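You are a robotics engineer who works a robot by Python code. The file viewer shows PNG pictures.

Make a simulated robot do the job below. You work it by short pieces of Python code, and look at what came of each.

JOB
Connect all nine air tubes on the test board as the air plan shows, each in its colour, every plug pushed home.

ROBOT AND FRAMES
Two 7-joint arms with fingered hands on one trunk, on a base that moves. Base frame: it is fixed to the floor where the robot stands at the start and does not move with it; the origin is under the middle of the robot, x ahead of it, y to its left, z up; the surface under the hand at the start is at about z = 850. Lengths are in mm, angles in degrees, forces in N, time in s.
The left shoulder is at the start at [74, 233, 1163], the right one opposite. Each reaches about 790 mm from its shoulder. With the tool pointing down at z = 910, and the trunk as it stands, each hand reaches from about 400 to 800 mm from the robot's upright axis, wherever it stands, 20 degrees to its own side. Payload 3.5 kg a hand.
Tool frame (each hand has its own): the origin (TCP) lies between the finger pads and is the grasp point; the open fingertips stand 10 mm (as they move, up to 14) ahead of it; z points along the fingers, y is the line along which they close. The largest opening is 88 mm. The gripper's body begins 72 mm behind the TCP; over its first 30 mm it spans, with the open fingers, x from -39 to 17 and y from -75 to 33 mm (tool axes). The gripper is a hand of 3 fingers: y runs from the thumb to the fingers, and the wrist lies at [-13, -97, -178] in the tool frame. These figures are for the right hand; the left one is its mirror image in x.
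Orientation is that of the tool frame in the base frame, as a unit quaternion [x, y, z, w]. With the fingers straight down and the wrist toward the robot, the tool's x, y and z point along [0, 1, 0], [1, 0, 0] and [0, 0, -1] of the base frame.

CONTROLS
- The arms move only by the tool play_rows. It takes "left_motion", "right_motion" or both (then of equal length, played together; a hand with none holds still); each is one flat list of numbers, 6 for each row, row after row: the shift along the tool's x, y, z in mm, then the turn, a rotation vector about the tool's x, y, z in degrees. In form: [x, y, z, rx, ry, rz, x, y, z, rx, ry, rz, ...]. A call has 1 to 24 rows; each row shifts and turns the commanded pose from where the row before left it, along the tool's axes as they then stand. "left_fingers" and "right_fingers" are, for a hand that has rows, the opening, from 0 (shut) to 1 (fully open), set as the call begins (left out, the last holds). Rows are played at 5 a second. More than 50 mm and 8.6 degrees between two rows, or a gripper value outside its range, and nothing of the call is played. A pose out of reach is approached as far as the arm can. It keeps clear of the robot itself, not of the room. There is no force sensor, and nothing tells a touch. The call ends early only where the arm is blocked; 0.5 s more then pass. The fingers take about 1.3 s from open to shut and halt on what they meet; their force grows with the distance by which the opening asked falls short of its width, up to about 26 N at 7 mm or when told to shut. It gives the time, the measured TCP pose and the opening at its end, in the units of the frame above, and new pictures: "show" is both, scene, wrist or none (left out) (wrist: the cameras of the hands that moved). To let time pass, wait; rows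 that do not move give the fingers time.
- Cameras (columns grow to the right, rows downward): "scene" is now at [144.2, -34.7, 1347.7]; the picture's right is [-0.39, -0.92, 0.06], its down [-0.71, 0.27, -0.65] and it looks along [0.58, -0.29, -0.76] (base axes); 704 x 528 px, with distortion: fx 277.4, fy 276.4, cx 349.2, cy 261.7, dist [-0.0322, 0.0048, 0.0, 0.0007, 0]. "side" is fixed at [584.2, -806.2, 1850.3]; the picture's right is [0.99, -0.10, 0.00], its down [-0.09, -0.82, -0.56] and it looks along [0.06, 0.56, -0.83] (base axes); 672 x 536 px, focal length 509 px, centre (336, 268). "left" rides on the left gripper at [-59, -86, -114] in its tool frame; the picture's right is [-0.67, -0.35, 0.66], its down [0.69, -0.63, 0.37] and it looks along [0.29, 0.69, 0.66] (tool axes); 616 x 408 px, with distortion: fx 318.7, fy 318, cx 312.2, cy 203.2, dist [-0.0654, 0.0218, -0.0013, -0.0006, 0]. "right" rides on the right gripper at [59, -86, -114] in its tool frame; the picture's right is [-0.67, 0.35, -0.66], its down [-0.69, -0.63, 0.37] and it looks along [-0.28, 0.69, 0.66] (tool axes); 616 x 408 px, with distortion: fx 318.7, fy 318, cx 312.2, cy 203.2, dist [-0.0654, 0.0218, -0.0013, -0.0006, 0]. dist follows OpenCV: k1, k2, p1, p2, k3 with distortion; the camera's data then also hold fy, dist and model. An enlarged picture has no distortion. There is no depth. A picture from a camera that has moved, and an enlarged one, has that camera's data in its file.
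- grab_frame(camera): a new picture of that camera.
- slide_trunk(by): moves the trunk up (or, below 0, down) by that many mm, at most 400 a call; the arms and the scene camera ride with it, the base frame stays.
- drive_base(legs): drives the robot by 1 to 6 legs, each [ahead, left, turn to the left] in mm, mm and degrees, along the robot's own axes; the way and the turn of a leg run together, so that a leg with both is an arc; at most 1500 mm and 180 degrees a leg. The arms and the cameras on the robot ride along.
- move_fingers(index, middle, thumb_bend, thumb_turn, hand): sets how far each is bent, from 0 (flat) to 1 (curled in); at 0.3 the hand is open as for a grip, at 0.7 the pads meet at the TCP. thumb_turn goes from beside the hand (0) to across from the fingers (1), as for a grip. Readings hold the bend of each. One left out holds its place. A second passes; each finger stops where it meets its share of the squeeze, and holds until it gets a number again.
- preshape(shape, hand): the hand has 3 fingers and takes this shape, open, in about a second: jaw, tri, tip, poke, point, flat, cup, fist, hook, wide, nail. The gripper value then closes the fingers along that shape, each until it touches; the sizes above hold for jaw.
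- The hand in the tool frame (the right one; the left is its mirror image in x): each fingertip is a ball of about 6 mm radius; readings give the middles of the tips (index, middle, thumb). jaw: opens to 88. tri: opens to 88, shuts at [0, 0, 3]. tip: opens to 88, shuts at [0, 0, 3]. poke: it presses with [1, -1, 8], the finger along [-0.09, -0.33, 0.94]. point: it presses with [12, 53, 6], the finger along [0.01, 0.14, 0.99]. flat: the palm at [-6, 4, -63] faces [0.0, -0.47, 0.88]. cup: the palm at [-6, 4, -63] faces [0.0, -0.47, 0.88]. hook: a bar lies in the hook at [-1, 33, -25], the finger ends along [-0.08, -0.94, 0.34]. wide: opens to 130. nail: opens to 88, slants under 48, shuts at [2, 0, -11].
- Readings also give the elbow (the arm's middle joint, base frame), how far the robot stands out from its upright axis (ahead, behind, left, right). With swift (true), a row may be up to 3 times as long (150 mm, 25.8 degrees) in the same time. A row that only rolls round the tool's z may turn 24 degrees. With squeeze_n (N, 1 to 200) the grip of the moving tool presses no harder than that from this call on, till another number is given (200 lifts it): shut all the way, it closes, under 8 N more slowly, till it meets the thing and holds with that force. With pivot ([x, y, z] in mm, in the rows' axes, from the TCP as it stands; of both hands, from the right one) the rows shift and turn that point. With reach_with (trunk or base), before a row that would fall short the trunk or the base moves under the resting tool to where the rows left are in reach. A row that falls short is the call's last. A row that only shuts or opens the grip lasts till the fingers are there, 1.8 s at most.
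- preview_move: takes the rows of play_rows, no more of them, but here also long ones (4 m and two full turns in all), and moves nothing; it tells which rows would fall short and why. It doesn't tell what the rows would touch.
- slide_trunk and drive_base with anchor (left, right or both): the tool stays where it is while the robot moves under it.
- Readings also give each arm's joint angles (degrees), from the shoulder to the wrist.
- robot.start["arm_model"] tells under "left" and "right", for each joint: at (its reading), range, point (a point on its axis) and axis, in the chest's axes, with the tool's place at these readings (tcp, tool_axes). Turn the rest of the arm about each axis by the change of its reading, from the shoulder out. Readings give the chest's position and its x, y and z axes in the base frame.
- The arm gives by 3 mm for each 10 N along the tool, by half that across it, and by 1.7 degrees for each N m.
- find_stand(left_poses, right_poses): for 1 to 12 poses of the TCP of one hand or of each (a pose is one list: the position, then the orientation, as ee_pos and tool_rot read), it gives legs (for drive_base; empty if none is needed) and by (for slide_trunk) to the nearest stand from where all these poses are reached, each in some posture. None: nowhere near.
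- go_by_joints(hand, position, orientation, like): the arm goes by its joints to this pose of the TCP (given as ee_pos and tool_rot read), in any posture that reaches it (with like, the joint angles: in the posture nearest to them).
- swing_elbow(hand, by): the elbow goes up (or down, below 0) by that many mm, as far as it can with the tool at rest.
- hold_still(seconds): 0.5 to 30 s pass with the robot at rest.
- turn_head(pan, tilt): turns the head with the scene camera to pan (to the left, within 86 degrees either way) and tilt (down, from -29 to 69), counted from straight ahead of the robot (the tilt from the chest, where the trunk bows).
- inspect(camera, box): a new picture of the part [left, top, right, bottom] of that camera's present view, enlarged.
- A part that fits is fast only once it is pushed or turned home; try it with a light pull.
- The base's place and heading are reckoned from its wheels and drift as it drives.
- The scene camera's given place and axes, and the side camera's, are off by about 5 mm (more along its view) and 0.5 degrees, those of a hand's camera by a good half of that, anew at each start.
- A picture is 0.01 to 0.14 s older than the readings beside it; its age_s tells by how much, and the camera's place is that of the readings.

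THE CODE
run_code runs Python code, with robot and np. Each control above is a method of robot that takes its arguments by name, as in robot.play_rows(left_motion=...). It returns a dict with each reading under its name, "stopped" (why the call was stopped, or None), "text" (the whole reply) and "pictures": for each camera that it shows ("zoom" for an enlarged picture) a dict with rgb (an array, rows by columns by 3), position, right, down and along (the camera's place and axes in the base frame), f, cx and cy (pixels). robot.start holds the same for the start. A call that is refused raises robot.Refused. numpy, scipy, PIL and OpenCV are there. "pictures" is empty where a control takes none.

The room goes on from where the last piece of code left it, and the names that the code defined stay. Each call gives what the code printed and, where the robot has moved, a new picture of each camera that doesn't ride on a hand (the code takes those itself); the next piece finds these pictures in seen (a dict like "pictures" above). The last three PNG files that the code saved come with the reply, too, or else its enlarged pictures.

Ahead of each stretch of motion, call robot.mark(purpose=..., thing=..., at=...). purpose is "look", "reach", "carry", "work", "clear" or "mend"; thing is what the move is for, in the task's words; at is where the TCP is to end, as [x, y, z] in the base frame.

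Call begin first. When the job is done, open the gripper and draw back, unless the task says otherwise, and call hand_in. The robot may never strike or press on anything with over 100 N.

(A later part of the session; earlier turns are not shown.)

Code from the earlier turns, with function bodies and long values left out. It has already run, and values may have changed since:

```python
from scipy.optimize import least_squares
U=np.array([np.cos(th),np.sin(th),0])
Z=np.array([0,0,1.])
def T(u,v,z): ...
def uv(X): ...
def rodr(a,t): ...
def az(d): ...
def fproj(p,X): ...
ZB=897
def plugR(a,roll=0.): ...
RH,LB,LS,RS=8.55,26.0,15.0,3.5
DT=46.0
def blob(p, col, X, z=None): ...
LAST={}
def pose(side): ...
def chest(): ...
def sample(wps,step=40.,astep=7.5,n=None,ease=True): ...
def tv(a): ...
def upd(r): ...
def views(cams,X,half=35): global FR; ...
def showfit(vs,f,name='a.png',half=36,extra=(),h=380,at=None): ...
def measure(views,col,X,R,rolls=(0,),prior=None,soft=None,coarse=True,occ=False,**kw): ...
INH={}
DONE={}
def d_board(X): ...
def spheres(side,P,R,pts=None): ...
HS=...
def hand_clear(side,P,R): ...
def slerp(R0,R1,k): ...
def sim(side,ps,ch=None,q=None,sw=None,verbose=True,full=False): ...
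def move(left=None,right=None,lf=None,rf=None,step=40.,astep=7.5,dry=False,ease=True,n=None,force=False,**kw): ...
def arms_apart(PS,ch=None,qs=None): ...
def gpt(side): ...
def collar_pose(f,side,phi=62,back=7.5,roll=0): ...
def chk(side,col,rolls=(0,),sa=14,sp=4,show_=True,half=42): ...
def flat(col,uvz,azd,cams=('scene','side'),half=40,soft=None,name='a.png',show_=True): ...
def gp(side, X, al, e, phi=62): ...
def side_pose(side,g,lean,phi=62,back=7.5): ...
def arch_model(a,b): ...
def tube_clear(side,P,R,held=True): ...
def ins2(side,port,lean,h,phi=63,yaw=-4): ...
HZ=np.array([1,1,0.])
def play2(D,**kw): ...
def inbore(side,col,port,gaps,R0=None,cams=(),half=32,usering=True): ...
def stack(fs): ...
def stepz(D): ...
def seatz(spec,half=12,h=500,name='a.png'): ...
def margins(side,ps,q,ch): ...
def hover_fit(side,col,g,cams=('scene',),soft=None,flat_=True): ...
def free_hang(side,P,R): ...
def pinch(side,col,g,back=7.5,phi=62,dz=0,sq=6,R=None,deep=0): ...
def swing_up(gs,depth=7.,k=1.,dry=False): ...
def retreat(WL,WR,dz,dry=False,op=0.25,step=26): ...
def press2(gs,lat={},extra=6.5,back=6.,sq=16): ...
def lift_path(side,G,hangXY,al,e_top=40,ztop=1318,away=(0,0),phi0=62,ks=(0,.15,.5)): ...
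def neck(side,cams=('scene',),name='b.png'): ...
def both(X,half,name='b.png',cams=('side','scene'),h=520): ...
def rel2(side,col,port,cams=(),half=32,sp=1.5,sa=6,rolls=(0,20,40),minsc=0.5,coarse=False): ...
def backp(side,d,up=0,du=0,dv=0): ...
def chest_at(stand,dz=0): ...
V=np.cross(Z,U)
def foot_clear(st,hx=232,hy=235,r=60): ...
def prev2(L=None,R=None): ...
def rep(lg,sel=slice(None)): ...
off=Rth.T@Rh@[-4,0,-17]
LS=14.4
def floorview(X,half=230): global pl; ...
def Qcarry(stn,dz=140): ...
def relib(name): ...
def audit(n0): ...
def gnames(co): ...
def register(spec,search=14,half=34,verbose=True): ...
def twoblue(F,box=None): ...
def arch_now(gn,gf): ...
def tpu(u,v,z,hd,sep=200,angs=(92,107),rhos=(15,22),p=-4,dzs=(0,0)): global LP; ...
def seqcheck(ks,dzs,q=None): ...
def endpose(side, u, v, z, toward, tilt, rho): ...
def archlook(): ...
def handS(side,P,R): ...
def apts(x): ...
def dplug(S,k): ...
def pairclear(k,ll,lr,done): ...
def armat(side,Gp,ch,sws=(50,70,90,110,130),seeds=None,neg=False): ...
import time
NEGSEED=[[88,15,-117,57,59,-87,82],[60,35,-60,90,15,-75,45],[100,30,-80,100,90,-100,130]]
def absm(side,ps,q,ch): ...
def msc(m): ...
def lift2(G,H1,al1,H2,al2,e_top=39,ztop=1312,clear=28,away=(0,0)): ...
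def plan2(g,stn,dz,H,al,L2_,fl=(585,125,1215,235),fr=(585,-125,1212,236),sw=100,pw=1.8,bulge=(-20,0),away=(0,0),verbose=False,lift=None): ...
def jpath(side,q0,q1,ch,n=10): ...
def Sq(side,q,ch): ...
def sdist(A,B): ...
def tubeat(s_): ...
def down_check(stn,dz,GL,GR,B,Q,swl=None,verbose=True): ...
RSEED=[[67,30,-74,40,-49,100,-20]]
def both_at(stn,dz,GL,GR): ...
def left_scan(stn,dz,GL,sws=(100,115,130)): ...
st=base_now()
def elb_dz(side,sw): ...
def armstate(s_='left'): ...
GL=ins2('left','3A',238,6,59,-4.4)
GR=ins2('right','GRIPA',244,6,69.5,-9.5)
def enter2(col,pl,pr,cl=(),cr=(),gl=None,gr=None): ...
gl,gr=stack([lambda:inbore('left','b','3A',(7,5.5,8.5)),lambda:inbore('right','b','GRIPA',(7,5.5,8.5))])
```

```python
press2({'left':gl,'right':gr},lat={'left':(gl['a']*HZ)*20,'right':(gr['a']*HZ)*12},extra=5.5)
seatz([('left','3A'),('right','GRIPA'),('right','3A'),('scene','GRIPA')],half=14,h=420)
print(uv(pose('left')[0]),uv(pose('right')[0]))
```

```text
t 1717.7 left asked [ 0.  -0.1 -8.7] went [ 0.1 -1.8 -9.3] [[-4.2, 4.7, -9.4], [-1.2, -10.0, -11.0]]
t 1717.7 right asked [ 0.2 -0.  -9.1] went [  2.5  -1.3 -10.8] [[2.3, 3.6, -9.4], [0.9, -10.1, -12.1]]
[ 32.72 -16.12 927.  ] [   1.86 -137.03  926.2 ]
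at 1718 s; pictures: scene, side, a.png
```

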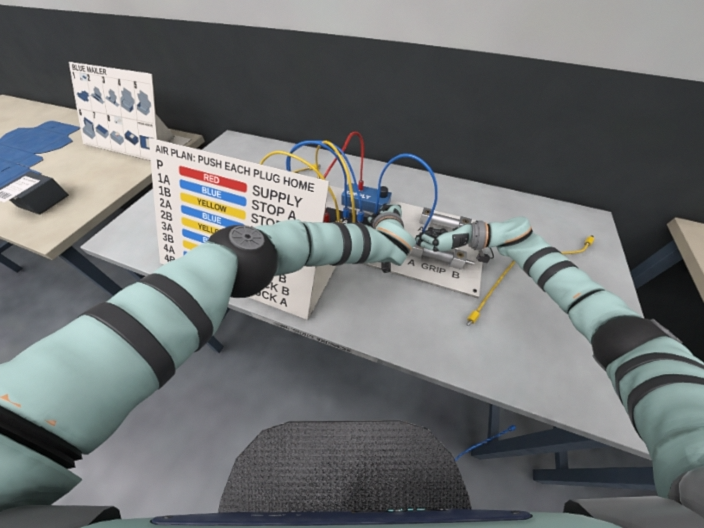

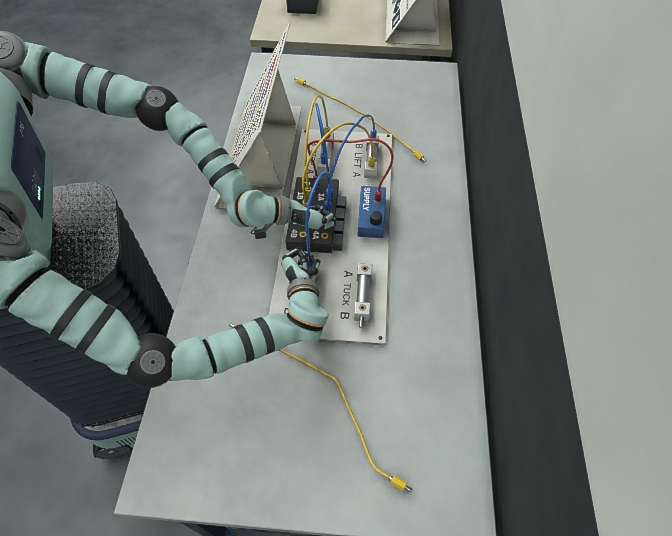

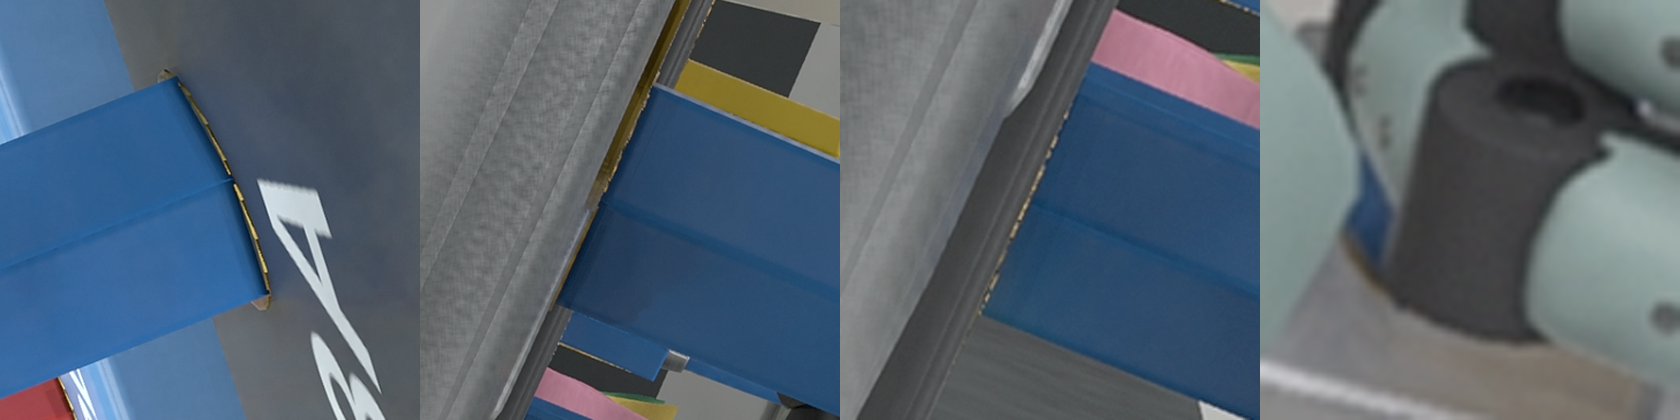

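```python
stepz({'left':3.0,'right':3.5})
seatz([('left','3A'),('right','GRIPA'),('right','3A')],half=12,h=400)
print(uv(pose('left')[0]),uv(pose('right')[0]),LAST['left_fingertips'],LAST['right_fingertips'])
A3=arch_model('3A','GRIPA');print(A3[:,2].max())
INH0=dict(INH)
def stand_grid(pl,pr,leans,hs,us,vs,dzs,top=10,phiL=(60,-4.5),phiR=(69,-9)):
    res=[]
    for ll,lr in leans:
      GL=ins2('left',pl,ll,-15,*phiL);GR=ins2('right',pr,lr,-15,*phiR);SL=handS('left',*GL);SR=handS('right',*GR)
      print(ll,lr,'L',hand_clear('left',*GL),min(tube_clear('left',*GL).values()),'R',hand_clear('right',*GR),min(tube_clear('right',*GR).values()),'apart %.0f'%sdist(SL,SR))
      for h_ in hs:
        for u_ in us:
          for v_ in vs:
            for dz in dzs:
                stn=np.array([u_,v_,h_],float);l=left_scan(stn,dz,GL,sws=(110,))
                if l is None or l[0][2]<34 or l[0][1]<12: continue
                r=armat('right',GR,chest_at(stn,dz),seeds=RSEED,sws=(75,))
                if r is None or r[2]['elb']<35: continue
                res.append((l[0][0],ll,lr,u_,v_,h_,dz,round(foot_clear(stn)),l[0][1:],{k:r[2][k] for k in ('lim','elb','q6')}))
    res.sort(key=lambda x:-x[0])
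    for x in res[:top]: print(x)
    return res
t0=time.time();res=stand_grid('3B','GRIPB',((245,232),(255,232)),(0,12,24),(-600,-640),(-175,),(0,40,80,120));print(time.time()-t0)
```

```text
[ 33.4 -15.5 927.8] [   2.89 -134.89  927.9 ] [[-2.9, 4.0, -9.7], [6.8, -1.9, -48.9], [-1.2, -10.0, -11.0]] [[2.3, 3.6, -9.4], [-7.4, -2.3, -48.5], [0.9, -10.1, -12.1]]
1109.069611697268
245 232 L board 22 (part 14) stand 91 (23, 10) R board 21 (part 14) stand 300 (79, 10) apart 137
255 232 L board 23 (part 14) stand 110 (21, 10) R board 21 (part 14) stand 300 (79, 10) apart 117
(80, 255, 232, -640, -175, 24, 0, 60, (16, 42), {'lim': 64, 'elb': 79, 'q6': 65})
(74, 245, 232, -640, -175, 24, 40, 60, (17, 43), {'lim': 67, 'elb': 69, 'q6': 69})
(73, 255, 232, -600, -175, 24, 40, 44, (17, 50), {'lim': 62, 'elb': 81, 'q6': 62})
(71, 245, 232, -600, -175, 24, 80, 44, (18, 48), {'lim': 68, 'elb': 70, 'q6': 66})
(68, 255, 232, -640, -175, 12, 40, 46, (30, 54), {'lim': 50, 'elb': 52, 'q6': 75})
(66, 255, 232, -600, -175, 12, 80, 37, (29, 58), {'lim': 52, 'elb': 54, 'q6': 72})
(63, 245, 232, -640, -175, 24, 0, 60, (24, 56), {'lim': 64, 'elb': 79, 'q6': 65})
(60, 245, 232, -600, -175, 24, 40, 44, (25, 62), {'lim': 62, 'elb': 81, 'q6': 62})
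(58, 255, 232, -600, -175, 24, 0, 44, (23, 62), {'lim': 53, 'elb': 90, 'q6': 58})
(57, 245, 232, -640, -175, 12, 40, 46, (37, 66), {'lim': 50, 'elb': 52, 'q6': 75})
2.5749237537384033
at 1718 s; pictures: scene, side, a.png
```

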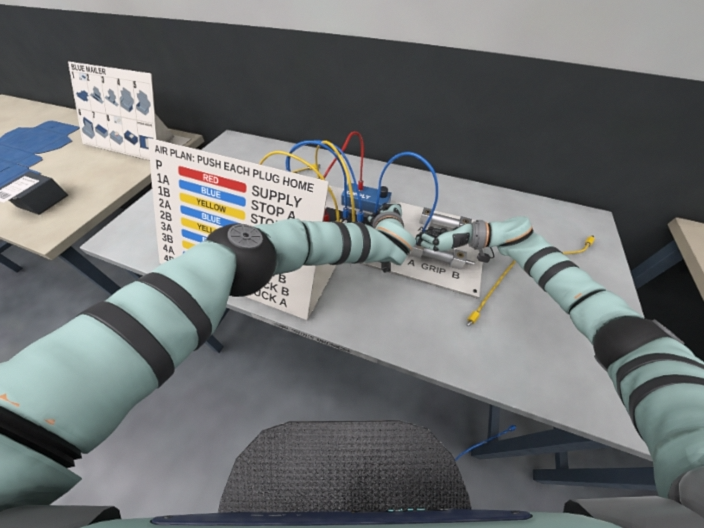

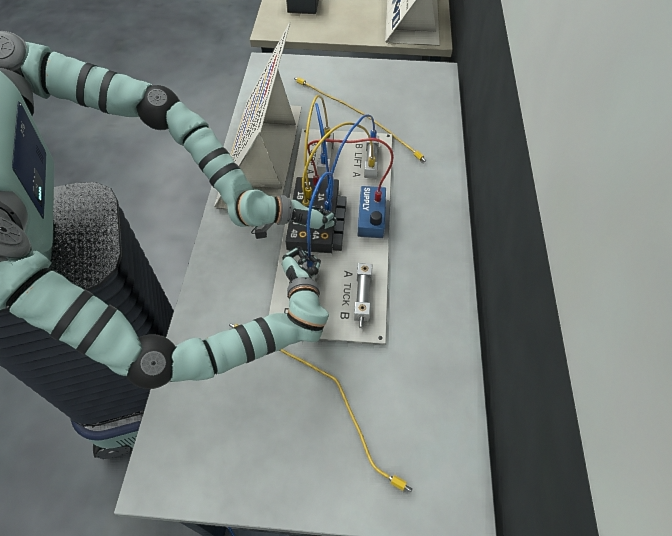

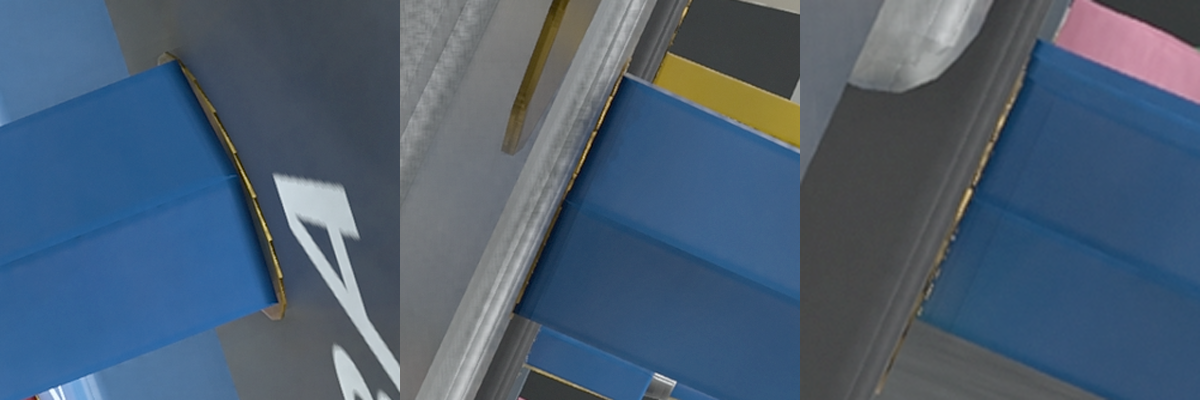

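```python
DONE['3A']='b';DONE['GRIPA']='b'
gY=flat('y',(-150,-323),160,cams=('scene',));g=gY
def top_at(H,al_,z=1312,e=39): return gp('right',np.r_[np.array(H)+42*np.array([np.cos(np.radians(al_)),np.sin(np.radians(al_))]),z],al_,e)
t0=time.time()
for dz in (65,110):
  for H1,al1,H2,al_,L2_ in (((-160,-380),150,(-150,-230),175,195),((-160,-380),160,(-150,-200),185,200),((-160,-380),160,(-140,-260),170,190),((-150,-370),150,(-150,-330),160,185)):
    lf=lambda G:lift_path('right',G,H1,al1,39,1312,(0,0))[:4]+[top_at(H1,al1,1300),top_at(H2,al_)]
    r=plan2(g,st,dz,H2,al_,L2_,fl=(580,-70,1225,220),fr=(535,-300,1225,211),lift=lf,pw=1.7)
    if r: print(dz,H1,H2,al_,L2_,round(r['sc']),'apart %.0f'%r['apart'],{k:tuple(m.values()) for k,m in r['M'].items()})
    else: print(dz,H2,None)
print(time.time()-t0)
```

```text
[-136.61 -302.49  856.84] a [-0.919, 0.395, 0.012] tip [-161.79 -291.67  857.18] inl 0.50 n 44 sc 3.1 sd [0.65 0.4  1.21] [1.31 0.57 1.57] off [[0.0, 0.0]]
65 (-160, -380) (-150, -230) 175 195 32 apart 66 {'pick': (48, 61, 61, 245, 300, 0, 88), 'second': (26, 61, 61, 128, 116, 0, 87), 'lift': (9, 61, 109, 251, 294, 0, 91), 'flipR': (10, 88, 113, 308, 235, 0, 83), 'flipL': (26, 66, 109, 111, 85, 0, 79)}
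65 (-160, -380) (-150, -200) 185 200 27 apart 71 {'pick': (48, 61, 61, 245, 300, 0, 88), 'second': (29, 67, 67, 126, 118, 0, 91), 'lift': (16, 61, 119, 251, 281, 0, 84), 'flipR': (18, 88, 119, 289, 250, 0, 83), 'flipL': (29, 72, 109, 105, 91, 0, 79)}
65 (-160, -380) (-140, -260) 170 190 40 apart 68 {'pick': (48, 61, 61, 245, 300, 0, 88), 'second': (22, 53, 53, 130, 124, 0, 81), 'lift': (12, 61, 109, 251, 303, 0, 91), 'flipR': (12, 85, 112, 314, 240, 0, 83), 'flipL': (23, 58, 108, 117, 90, 0, 79)}
65 (-150, -370) (-150, -330) 160 185 38 apart 71 {'pick': (48, 61, 61, 245, 300, 0, 88), 'second': (11, 47, 47, 158, 105, 0, 70), 'lift': (13, 61, 104, 250, 303, 0, 91), 'flipR': (13, 94, 111, 296, 244, 0, 83), 'flipL': (12, 53, 110, 123, 76, 0, 73)}
110 (-160, -380) (-150, -230) 175 195 48 apart 66 {'pick': (56, 61, 61, 277, 280, 0, 75), 'second': (21, 54, 54, 150, 122, 0, 75), 'lift': (15, 62, 109, 280, 288, 0, 80), 'flipR': (15, 81, 107, 308, 239, 0, 81), 'flipL': (22, 59, 101, 111, 96, 0, 76)}
110 (-160, -380) (-150, -200) 185 200 30 apart 71 {'pick': (56, 61, 61, 277, 280, 0, 75), 'second': (24, 60, 60, 144, 124, 0, 79), 'lift': (24, 61, 118, 279, 282, 0, 79), 'flipR': (22, 80, 116, 289, 248, 0, 81), 'flipL': (25, 64, 102, 105, 102, 0, 76)}
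110 (-160, -380) (-140, -260) 170 190 50 apart 68 {'pick': (56, 61, 61, 277, 280, 0, 75), 'second': (17, 45, 45, 155, 127, 0, 68), 'lift': (19, 61, 106, 280, 288, 0, 79), 'flipR': (18, 72, 104, 314, 241, 0, 81), 'flipL': (18, 50, 101, 117, 101, 0, 72)}
110 (-150, -370) (-150, -330) 160 185 25 apart 71 {'pick': (56, 61, 61, 277, 280, 0, 75), 'second': (6, 38, 38, 191, 95, 0, 56), 'lift': (20, 61, 101, 280, 288, 0, 79), 'flipR': (14, 62, 99, 315, 237, 0, 81), 'flipL': (7, 44, 102, 123, 85, 0, 61)}
4.318545341491699
at 1718 s; pictures: a.png
```

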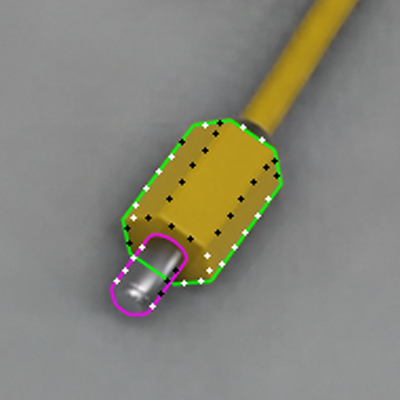

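```python
G=collar_pose(g,'right',62);HV=(G[0]+Z*30,G[1])
P_,R_=pose('right')
WR=[backp('right',26,10),backp('right',60,40),(T(-50,-270,1010),slerp(R_,G[1],.35)),(G[0]+Z*110,slerp(R_,G[1],.85)),HV]
WL0=gp('left',(-120,-90,1140),205,-90,58)
WL=[backp('left',26,10),backp('left',55,55),backp('left',80,130),WL0]
retreat(WL,WR,0,dry=True);print(prev2(WL+[WL0],WR))
PS=move(left=WL,right=WR,dry=True,step=26)
qw=absm('left',PS['left'],LAST['left_joint angles'],chest())[1];qh=margins('right',PS['right'],LAST['right_joint angles'],chest())[1]
H1=(-170,-335);al1=160;H2=(-165,-235);al=172
LP=lift_path('right',G,H1,al1,39,1312,(0,0))[:4]+[top_at(H1,al1,1290),top_at(H2,al)]
print(margins('right',sample([HV,G]+LP,40,9),qh,chest()),sim('right',[G],q=qh),'apart',arms_apart({'right':sample([HV,G]+LP,40,9),'left':[WL0]},chest(),{'right':qh,'left':qw}))
```

```text
sim left rows 21 stand 49 table 57 board 12 lim 22 body 150 err 0.3 dq 6 (part 14) q [ 98.  34. -78. 114.  51. -72.  35.] sw 102
sim right rows 21 stand 230 table 26 board 15 lim 37 body 243 err 0.2 dq 10 (part 14) q [ 37.  77. -58.  94. -64.  54. 124.] sw 101
arms apart 47
left {'2B': [29, 37, 46, 53, 60], '2A': [34, 48, 61, 71, 81], '3A': [11, 26, 28, 24, -5]}
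right {'3A': [12, 30, 45, 62, 78]}
every row is in reach
sim left rows 21 stand 49 table 57 board 12 lim 22 body 150 err 0.3 dq 6 (part 14) q [ 98.  34. -78. 114.  51. -72.  35.] sw 102
sim right rows 21 stand 230 table 26 board 15 lim 37 body 243 err 0.2 dq 10 (part 14) q [ 37.  77. -58.  94. -64.  54. 124.] sw 101
arms apart 47
sim right rows 1 stand 268 table -1 board -2 lim 51 body 307 err 0.0 dq 4 (part 10) q [ 36.  73. -59.  89. -64.  53. 121.] sw 100
({'lim': 11, 'q6': 54, 'q6max': 99, 'stand': 271, 'body': 296, 'err': 0, 'elb': 91}, array([ 71.24,  78.74, -39.44,  98.28, -45.2 ,  98.78, 160.89])) [ 35.59  73.28 -58.53  89.47 -64.18  53.33 120.98] apart 111.01343968524873
at 1718 s; pictures: scene, side
```

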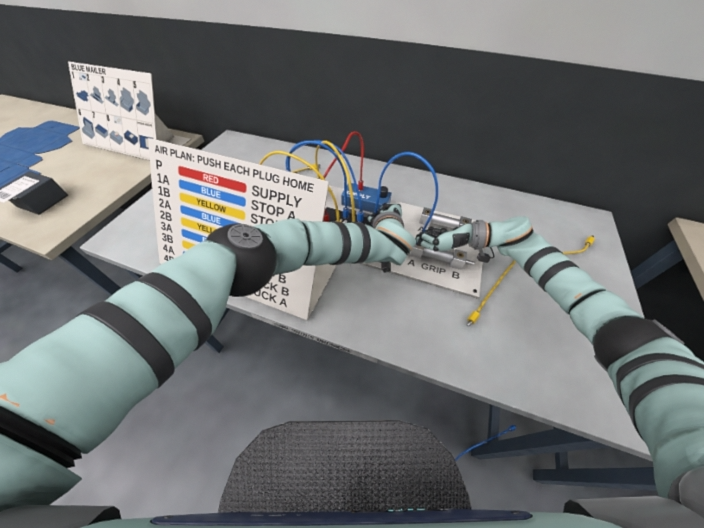

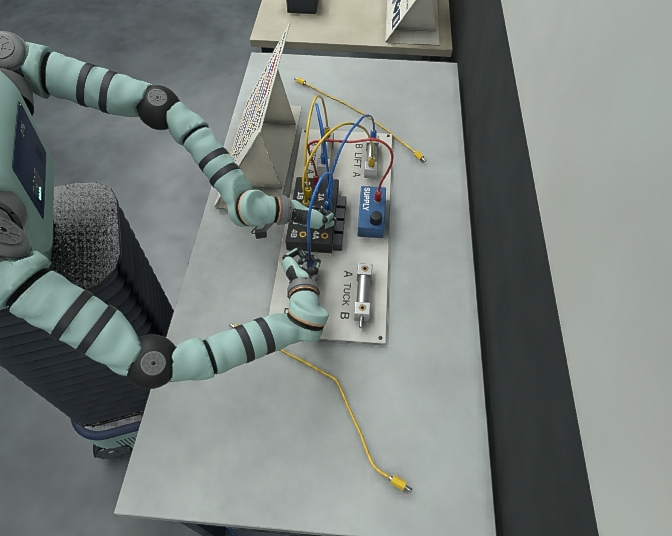

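```python
WL=[backp('left',26,10,-3),backp('left',48,45,-22,4),backp('left',62,115,-55,-5),WL0]
PS=move(left=WL,right=WR,dry=True,step=26)
tcl=[min(v[0] for v in tube_clear('left',*p,held=False).values()) for p in PS['left']];print(tcl)
S=spheres('right',*G,np.zeros((8,3))+T(0,-600,1300));db=d_board(S[:,:3])-S[:,3]
for i in np.argsort(db)[:4]: print(i,uv(S[i,:3]).round(),S[i,3],db[i].round(1),HS[i])
if min(tcl[1:])>15:
    robot.mark(purpose='clear',thing='blue tube (3A - GRIP A)',at=WL[-1][0].tolist())
    upd(robot.play_rows(left_motion=[0]*6,right_motion=[0]*6,left_fingers=0.25,right_fingers=0.25))
    move(left=WL[:2],right=WR[:2],step=18)
    robot.mark(purpose='reach',thing='yellow tube (3B - GRIP B), near plug',at=G[0].tolist())
    move(left=WL[2:],right=WR[2:],step=30)
    g1=hover_fit('right','y',g,cams=('side',));print(tv(g1['X']-g['X']))
    seatz([('side','3A'),('side','GRIPA'),('scene','3A'),('scene','GRIPA')],half=16,h=330,name='b.png')
```

```text
sim left rows 21 stand 49 table 57 board 12 lim 22 body 142 err 0.0 dq 6 (part 14) q [ 97.  34. -77. 114.  51. -73.  33.] sw 100
sim right rows 21 stand 230 table 26 board 15 lim 37 body 243 err 0.2 dq 10 (part 14) q [ 37.  77. -58.  94. -64.  54. 124.] sw 101
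arms apart 47
[11, 26, 32, 32, 35, 36, 37, 39, 40, 39, 39, 43, 51, 62, 73, 82, 91, 99, 105, 111, 114]
10 [ -89. -296.  860.] 8.0 -2.0 [-14.  22. -22.   8.]
11 [ -99. -312.  867.] 8.0 9.5 [ -9.   3. -27.   8.]
15 [-103. -284.  860.] 8.0 11.2 [  1.  27. -14.   8.]
9 [ -95. -278.  874.] 8.0 11.6 [  3.  36. -28.   8.]
left t 1721.1 at [-15.22 -51.55 971.5 ] miss [-0.89  0.51 -1.3 ] 0.16 deg grip 21.8 q [ 87   6 -92  70  37 -88  65] elbow [-337.   90. 1164.]
right t 1721.1 at [ -22.98 -189.89  968.3 ] miss [ 0.29 -1.03  0.4 ] 0.00 deg grip 22.6 q [ 33  53 -30  76 -58  76  -3] elbow [-258. -531. 1063.]
left t 1725.2 at [-110.67  -90.38 1139.7 ] miss [ 0.14 -1.34  2.77] 0.29 deg grip 21.8 q [ 96  34 -76 114  52 -74  33] elbow [-372.  212. 1265.]
right t 1725.2 at [-119.82 -306.41  878.1 ] miss [-0.85  0.43  0.37] 0.18 deg grip 22.6 q [ 37  77 -57  94 -64  54 124] elbow [-268. -598. 1154.]
 [-137.83 -303.33  857.79] a [-0.92, 0.391, 0.011] tip [-163.05 -292.62  858.1 ] inl 0.88 n 48 sc 14.7 sd [0.35 0.42 0.86] [1.85 1.16 1.09] off [[0.0, 0.0], [1.5, -0.1]]
[-1.21 -0.84  0.94]
at 1725 s; pictures: scene, side, a.png, b.png
```

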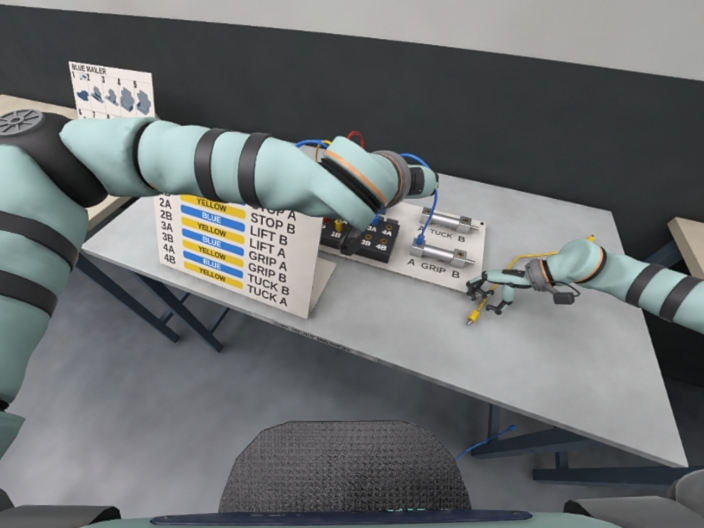

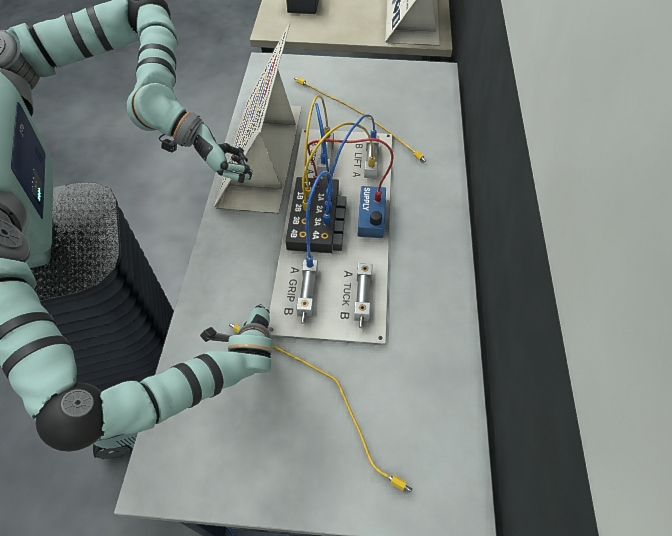

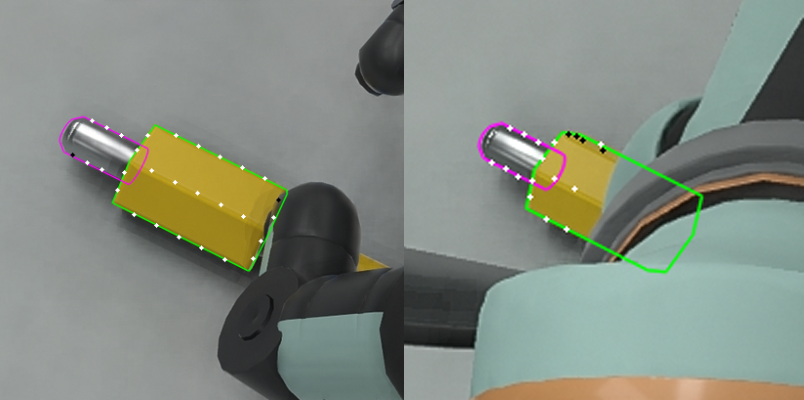

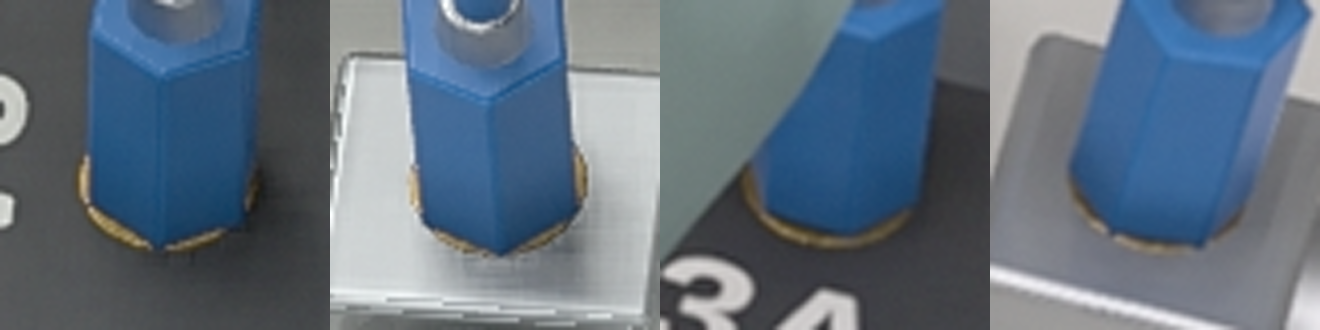

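```python
G=collar_pose(g1,'right',64);R6=rodr(Z,np.radians(6))@G[1];G=(g1['X']-g1['a']*20.5-R6@gpt('right')-Z,R6)
S=spheres('right',*G,np.zeros((8,3))+T(0,-600,1300));db=d_board(S[:,:3])-S[:,3];print(db.min(),db.argmin())
gR=pinch('right','y',g1,R=R6,dz=-1.0,sq=6)
neck('right')
seatz([('side',k) for k in ('1A','2A','3A','2B','GRIPA','SUP')],half=14,h=280,name='c.png')
```

```text
1.1439871049549755 10
right t 1726.2 at [-119.6 -307.   846.3] miss [ 0.66  0.79 -1.31] 0.47 deg grip 22.6 q [ 37  73 -59  89 -67  58 116] elbow [-262. -584. 1133.]
[[4.1, 4.2, -10.4], [-7.1, -3.1, -43.0], [2.1, -10.3, -11.5]]
 [-139.07 -305.31  856.45] a [-0.963, 0.27, 0.011] tip [-165.46 -297.92  856.74] inl 0.86 n 35 sc 12.8 sd [0.41 0.46 0.74] [2.16 1.62 0.95] off [[0.0, 0.0]]
  centre [21.63 -4.01 -0.11] phi 63.8 yaw -1.7 off-flat 28 tips in plug [[-7.5, 1.7, -20.5], [7.0, 1.4, -22.4]] inl 0.86 n 35
  tube at [ 2.8 -3.4 -9.4]
at 1728 s; pictures: scene, side, a.png, b.png, c.png
```

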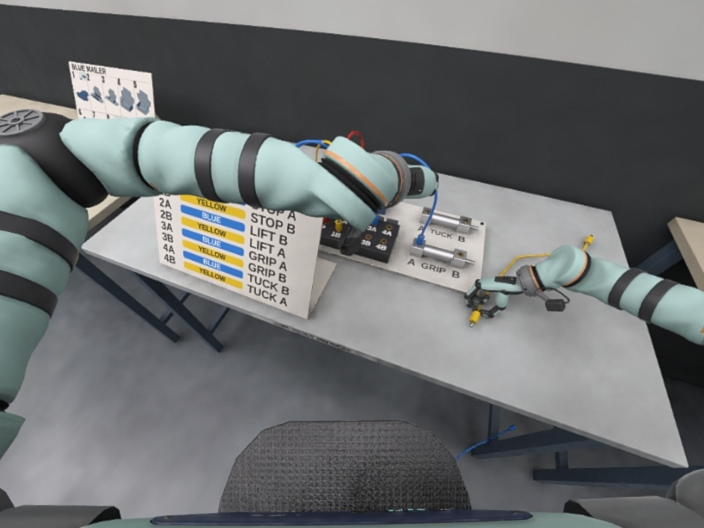

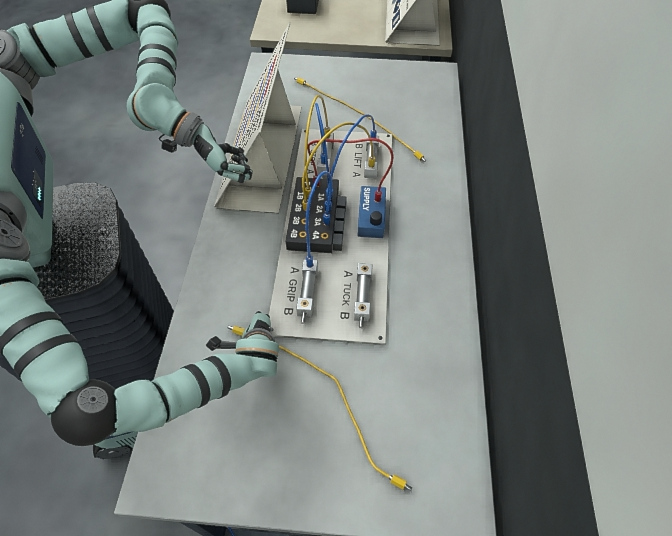

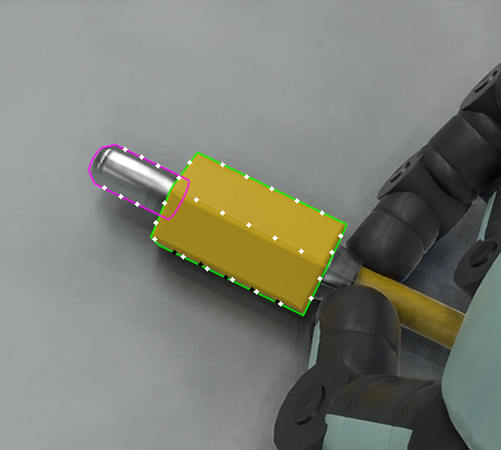

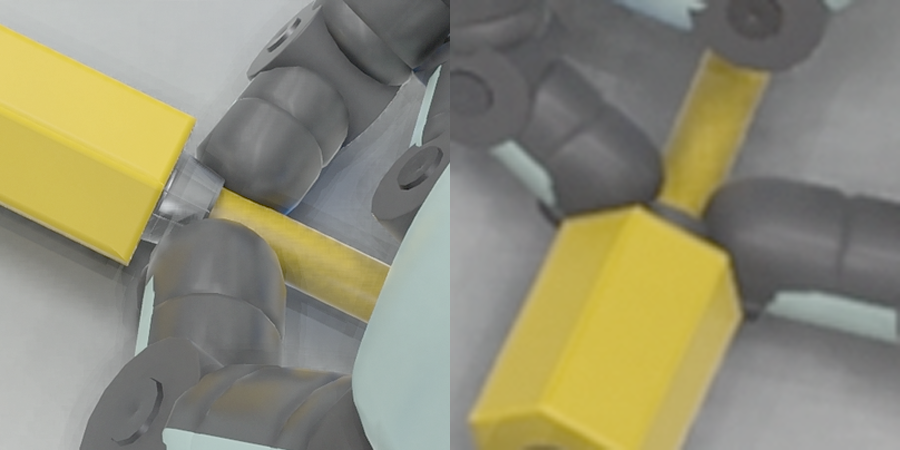

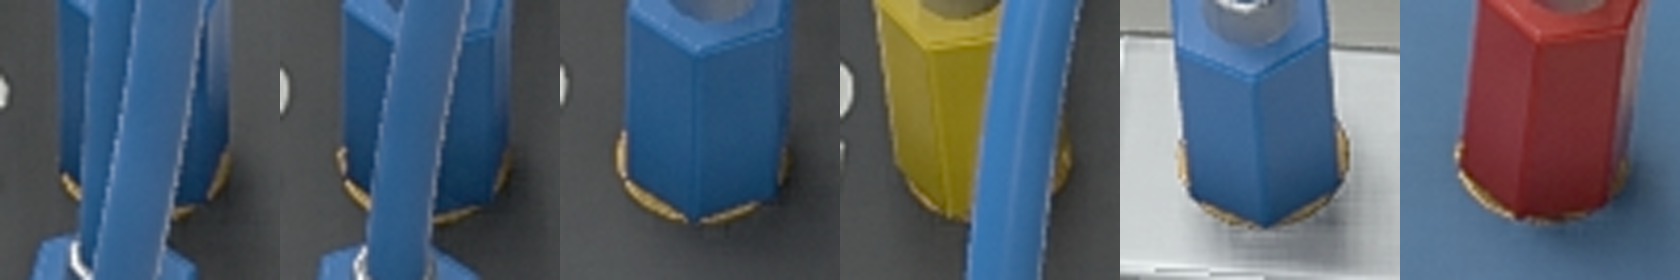

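```python
H1=(-170,-345);al1=160
LP=lift_path('right',pose('right'),H1,al1,39,1312,(0,-12))
robot.mark(purpose='carry',thing='yellow tube (3B - GRIP B)',at=LP[4][0].tolist())
def lift_stages(col,LP,n=4):
    for W_,stp,kw in ((LP[:1],9,dict(squeeze_n=9)),(LP[1:3],28,{}),(LP[3:4],22,{}))[:n-1]:
        move(right=W_,step=stp,**kw);g_=chk('right',col,rolls=(0,20,40));ta=tubeat('right');print('  tube at',ta,LAST['right_fingertips'][::2])
        if ta[2]>-5.5 or g_['inl']<0.5: print('GRIP DOUBTFUL');return False
    return True
print(g1.keys())
ok=lift_stages('y',LP)
both(T(20,-440,860),220)
tp=free_hang('right',*LP[4]);print('free tip',uv(tp),'vs table',tp[2]-(ZB-DT))
```

```text
dict_keys(['X', 'R', 'a', 'tip', 'off', 'inl', 'score', 'n', 'med', 'M', 'res', 'sdtip', 'sda'])
right t 1729.6 at [-121.92 -309.48  876.9 ] miss [-0.25  0.44  0.74] 0.67 deg grip 0.4 q [ 39  76 -58  91 -66  61 117] elbow [-263. -592. 1154.]
 [-141.05 -307.3   887.17] a [-0.965, 0.257, 0.042] tip [-167.5  -300.26  888.33] inl 1.00 n 29 sc 12.0 sd [0.47 0.57 0.95] [0.39 3.21 1.47] off [[0.0, 0.0]]
  centre [21.54 -3.52  0.1 ] phi 63.7 yaw -2.0 off-flat -25 tips in plug [[-3.2, 6.7, -21.2], [6.6, -7.1, -22.0]] inl 1.00 n 29
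  tube at [ 2.7 -2.8 -9.2] [[3.2, 4.6, -10.0], [2.3, -12.3, -11.3]]
right t 1731.8 at [-162.98 -329.17 1073.3 ] miss [ 1.05 -2.3   0.21] 0.31 deg grip 0.0 q [ 44  92 -50  99 -48  88 123] elbow [-290. -624. 1239.]
 [-175.25 -330.87 1092.92] a [-0.819, 0.213, 0.532] tip [-197.7  -325.02 1107.5 ] inl 0.97 n 29 sc 12.3 sd [0.22 1.17 1.39] [0.43 4.08 1.42] off [[0.0, 0.0]]
  centre [22.38 -5.55 -2.51] phi 68.0 yaw -3.6 off-flat -26 tips in plug [[-3.8, 6.4, -19.4], [4.2, -5.6, -21.2]] inl 0.97 n 29
  tube at [  2.9  -4.2 -10.4] [[4.9, 3.1, -9.7], [2.6, -11.2, -11.1]]
right t 1734.0 at [-197.17 -324.12 1213.8 ] miss [-0.22  2.1  -0.33] 0.41 deg grip 0.0 q [ 50 103 -43 105 -36  96 135] elbow [-320. -631. 1291.]
 [-206.81 -326.13 1234.86] a [-0.702, 0.166, 0.692] tip [-226.05 -321.57 1253.83] inl 0.90 n 31 sc 9.8 sd [0.63 1.8  1.68] [0.44 4.3  1.92] off [[0.0, 0.0]]
  centre [22.56 -5.11 -2.25] phi 71.4 yaw -4.7 off-flat -29 tips in plug [[-2.2, 6.5, -21.8], [5.2, -5.8, -23.0]] inl 0.90 n 31
  tube at [ 2.7 -3.4 -8.9] [[3.1, 3.3, -10.7], [0.6, -10.9, -10.8]]
free tip [-168.53 -340.45  835.57] vs table -13.798612315201808
at 1735 s; pictures: scene, side, a.png, b.png
```

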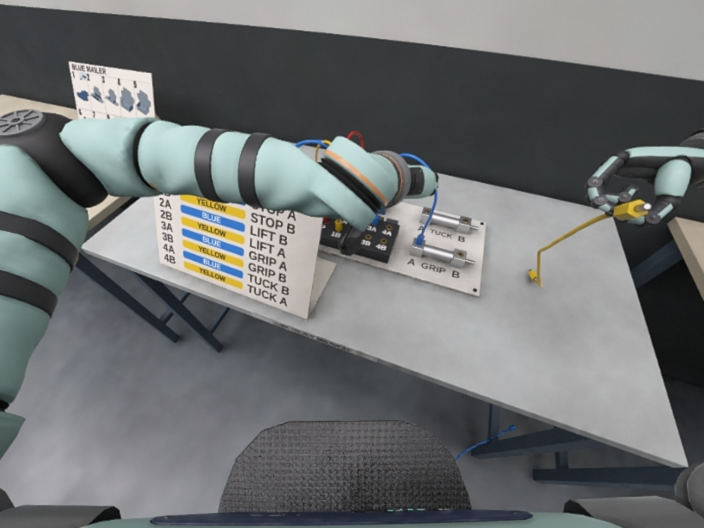

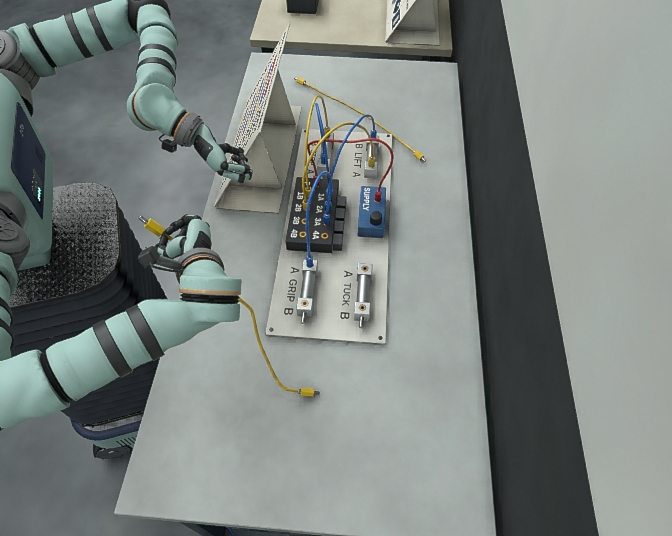

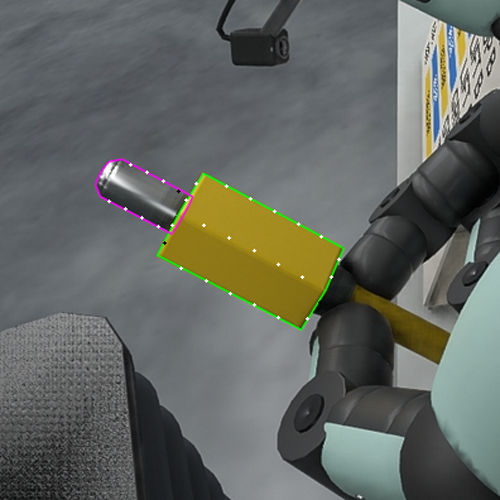

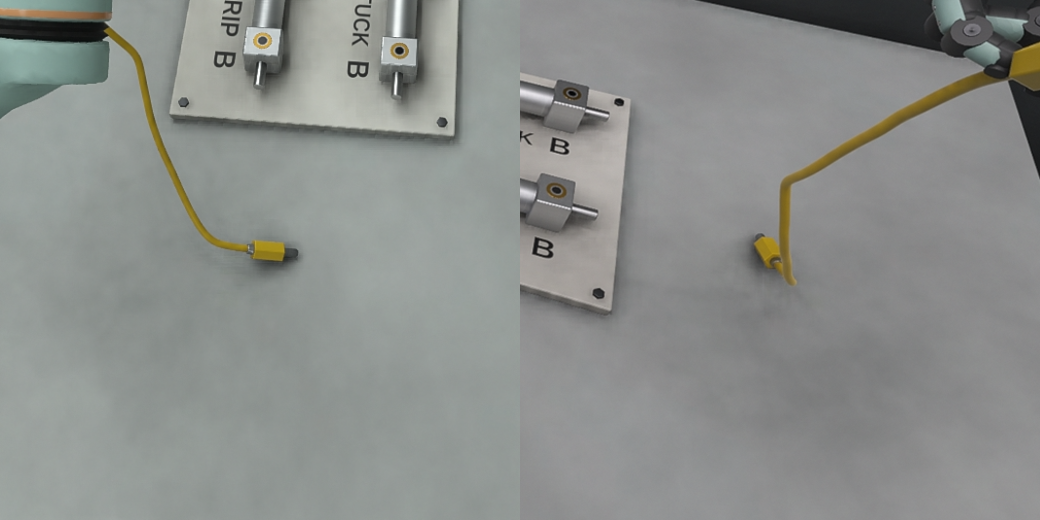

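```python
move(right=[top_at((-172,-325),163,1268)],step=12);print(LAST['right_fingertips'])
both(T(-80,-380,930),170)
```

```text
right t 1736.1 at [-219.32 -308.15 1263.2 ] miss [-0.87 -0.46  0.56] 0.49 deg grip 0.0 q [ 54 102 -40 106 -33  98 143] elbow [-311. -628. 1296.]
[[3.1, 3.3, -10.7], [-7.1, -2.1, -47.0], [0.6, -10.9, -10.8]]
at 1737 s; pictures: scene, side, b.png
```

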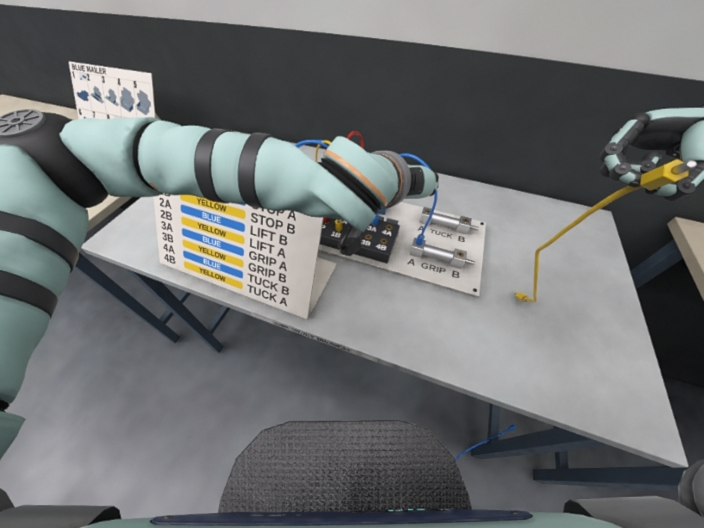

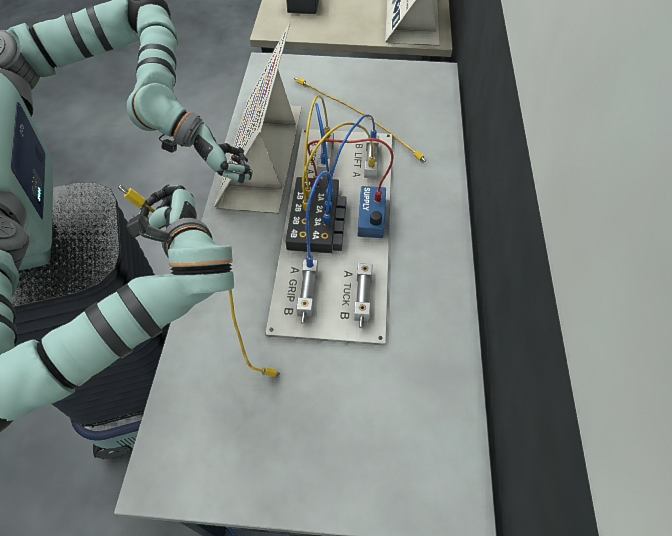

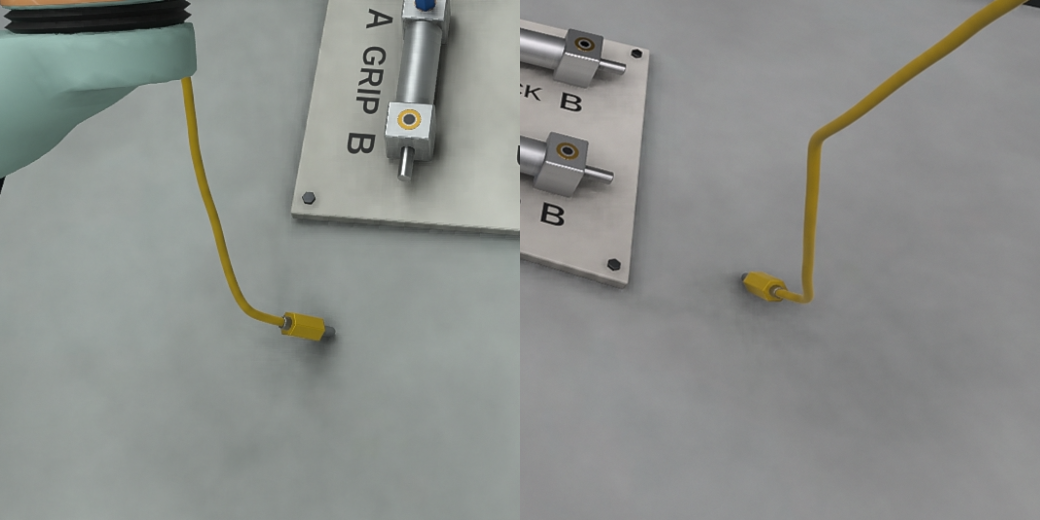

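```python
move(right=[top_at((-190,-320),165,1290)],step=9);print(LAST['right_fingertips'])
both(T(-110,-360,900),130)
```

```text
right t 1738.1 at [-235.63 -305.1  1284.2 ] miss [ 1.38 -0.85 -0.44] 0.43 deg grip 0.0 q [ 56 103 -38 108 -32  99 146] elbow [-315. -628. 1298.]
[[3.1, 3.3, -10.7], [-7.1, -2.1, -47.0], [0.6, -10.9, -10.8]]
at 1738 s; pictures: scene, side, b.png
```

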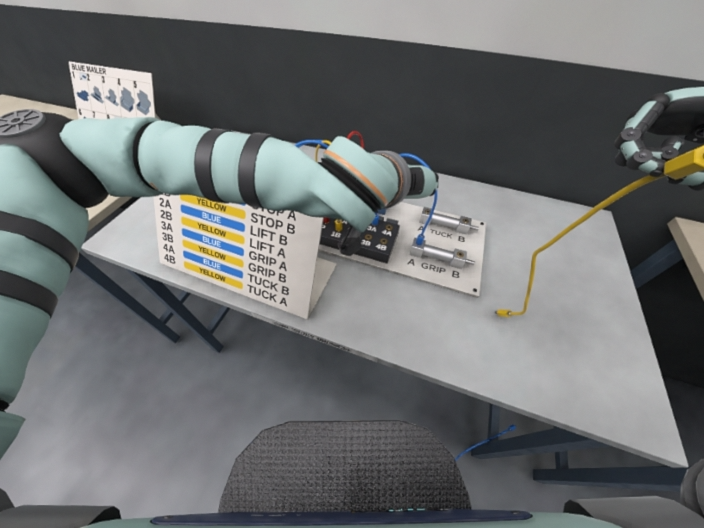

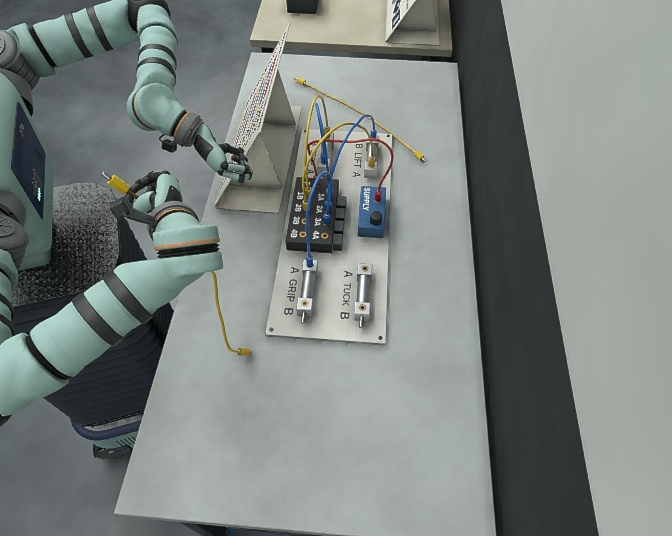

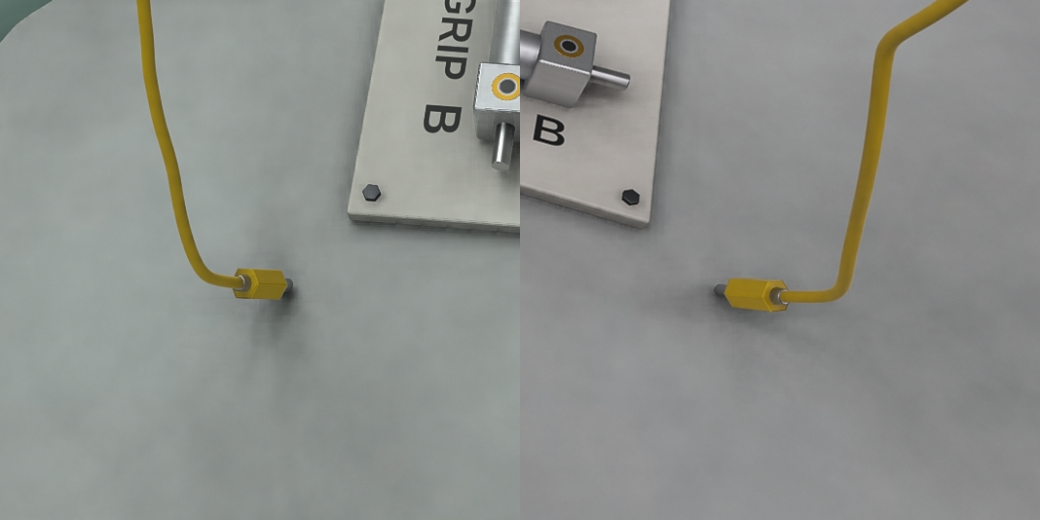

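```python
def stand2(col,X,a0,cams=('scene','side'),half=45,ontable=True):
    vs=views(list(cams),X,half);cs=[blob(p,col,X) for p in vs]
    X=least_squares(lambda Y:np.concatenate([(fproj(p,Y)-c)/p['f']*((Y-p['position'])@p['along']) for p,c in zip(vs,cs)]),X).x;best=None
    pr=lambda X,R:np.array([((X+R[:,2]*(LB/2+LS-2.5))[2]-2.5-(ZB-DT))/(1.5 if ontable else 1e3),(R[:,2]-a0)@U/0.5,(R[:,2]-a0)@V/0.5])
    for da in (0*U,U*.15,-U*.15,V*.15,-V*.15):
        a=(a0+da)/np.linalg.norm(a0+da);g_=measure(vs,col,X,plugR(a,0),rolls=(0,30),prior=pr,soft=[0]+[1.5]*(len(vs)-1),occ=True)
        if best is None or g_['score']>best['score']: best=g_
    rep(best);showfit(vs,best,h=400);print('tilt %.0f toward az %.0f'%(np.degrees(np.arccos(-best['a'][2])),np.degrees(np.arctan2(best['a']@V,best['a']@U))));return best
a0=az(45)*np.sin(np.radians(30))-Z*np.cos(np.radians(30))
g=stand2('y',T(-118,-362,873),a0)
def grip_scan(g,leans,phis=(59,50),dxy=(0,0)):
    g=dict(g,X=g['X']+U*dxy[0]+V*dxy[1])
    for ln in leans:
      for ph in phis:
        G=side_pose('left',g,ln,ph);S=spheres('left',*G,np.zeros((8,3))+T(0,-600,1300))[:len(HS)];r=armat('left',G,chest(),neg=True,seeds=NEGSEED[:2],sws=(80,110))
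        print(ln,ph,'table %.0f board %.0f'%((S[:,2]-S[:,3]).min()-849.4,(d_board(S[:,:3])-S[:,3]).min()),None if r is None else (r[1].round().tolist(),r[2]))
grip_scan(g,(130,150,170,190),dxy=(-30,100))
```

```text
[-114.73 -360.78  872.88] a [0.39, 0.381, -0.838] tip [-104.05 -350.34  849.9 ] inl 0.46 n 63 sc 5.2 sd [0.73 0.51 0.98] [0.56 0.64 1.41] off [[0.0, 0.0], [-0.3, -0.2]]
tilt 33 toward az 44
130 59 table 19 board 61 ([72.0, 3.0, -81.0, 73.0, 86.0, -41.0, -105.0], {'lim': 25, 'stand': 93, 'body': 150, 'elb': 73, 'q6': 41, 'sw': 80})
130 50 table 20 board 61 ([74.0, -0.0, -79.0, 71.0, 85.0, -51.0, -93.0], {'lim': 22, 'stand': 105, 'body': 144, 'elb': 71, 'q6': 50, 'sw': 80})
150 59 table 17 board 67 ([68.0, 4.0, -86.0, 82.0, 35.0, -34.0, -54.0], {'lim': 26, 'stand': 106, 'body': 140, 'elb': 81, 'q6': 34, 'sw': 80})
150 50 table 20 board 67 ([71.0, 1.0, -84.0, 80.0, 46.0, -44.0, -52.0], {'lim': 24, 'stand': 113, 'body': 140, 'elb': 80, 'q6': 43, 'sw': 80})
170 59 table 18 board 71 ([66.0, -1.0, -92.0, 82.0, 1.0, -49.0, -8.0], {'lim': 22, 'stand': 122, 'body': 103, 'elb': 81, 'q6': 49, 'sw': 80})
170 50 table 20 board 71 ([68.0, -2.0, -90.0, 82.0, 16.0, -54.0, -11.0], {'lim': 20, 'stand': 127, 'body': 106, 'elb': 81, 'q6': 53, 'sw': 80})
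190 59 table -3 board 63 ([64.0, -9.0, -97.0, 74.0, -8.0, -71.0, 20.0], {'lim': 13, 'stand': 140, 'body': 70, 'elb': 73, 'q6': 70, 'sw': 80})
190 50 table 15 board 63 ([66.0, -9.0, -95.0, 76.0, 4.0, -72.0, 19.0], {'lim': 13, 'stand': 142, 'body': 75, 'elb': 75, 'q6': 71, 'sw': 80})
at 1738 s; pictures: a.png
```

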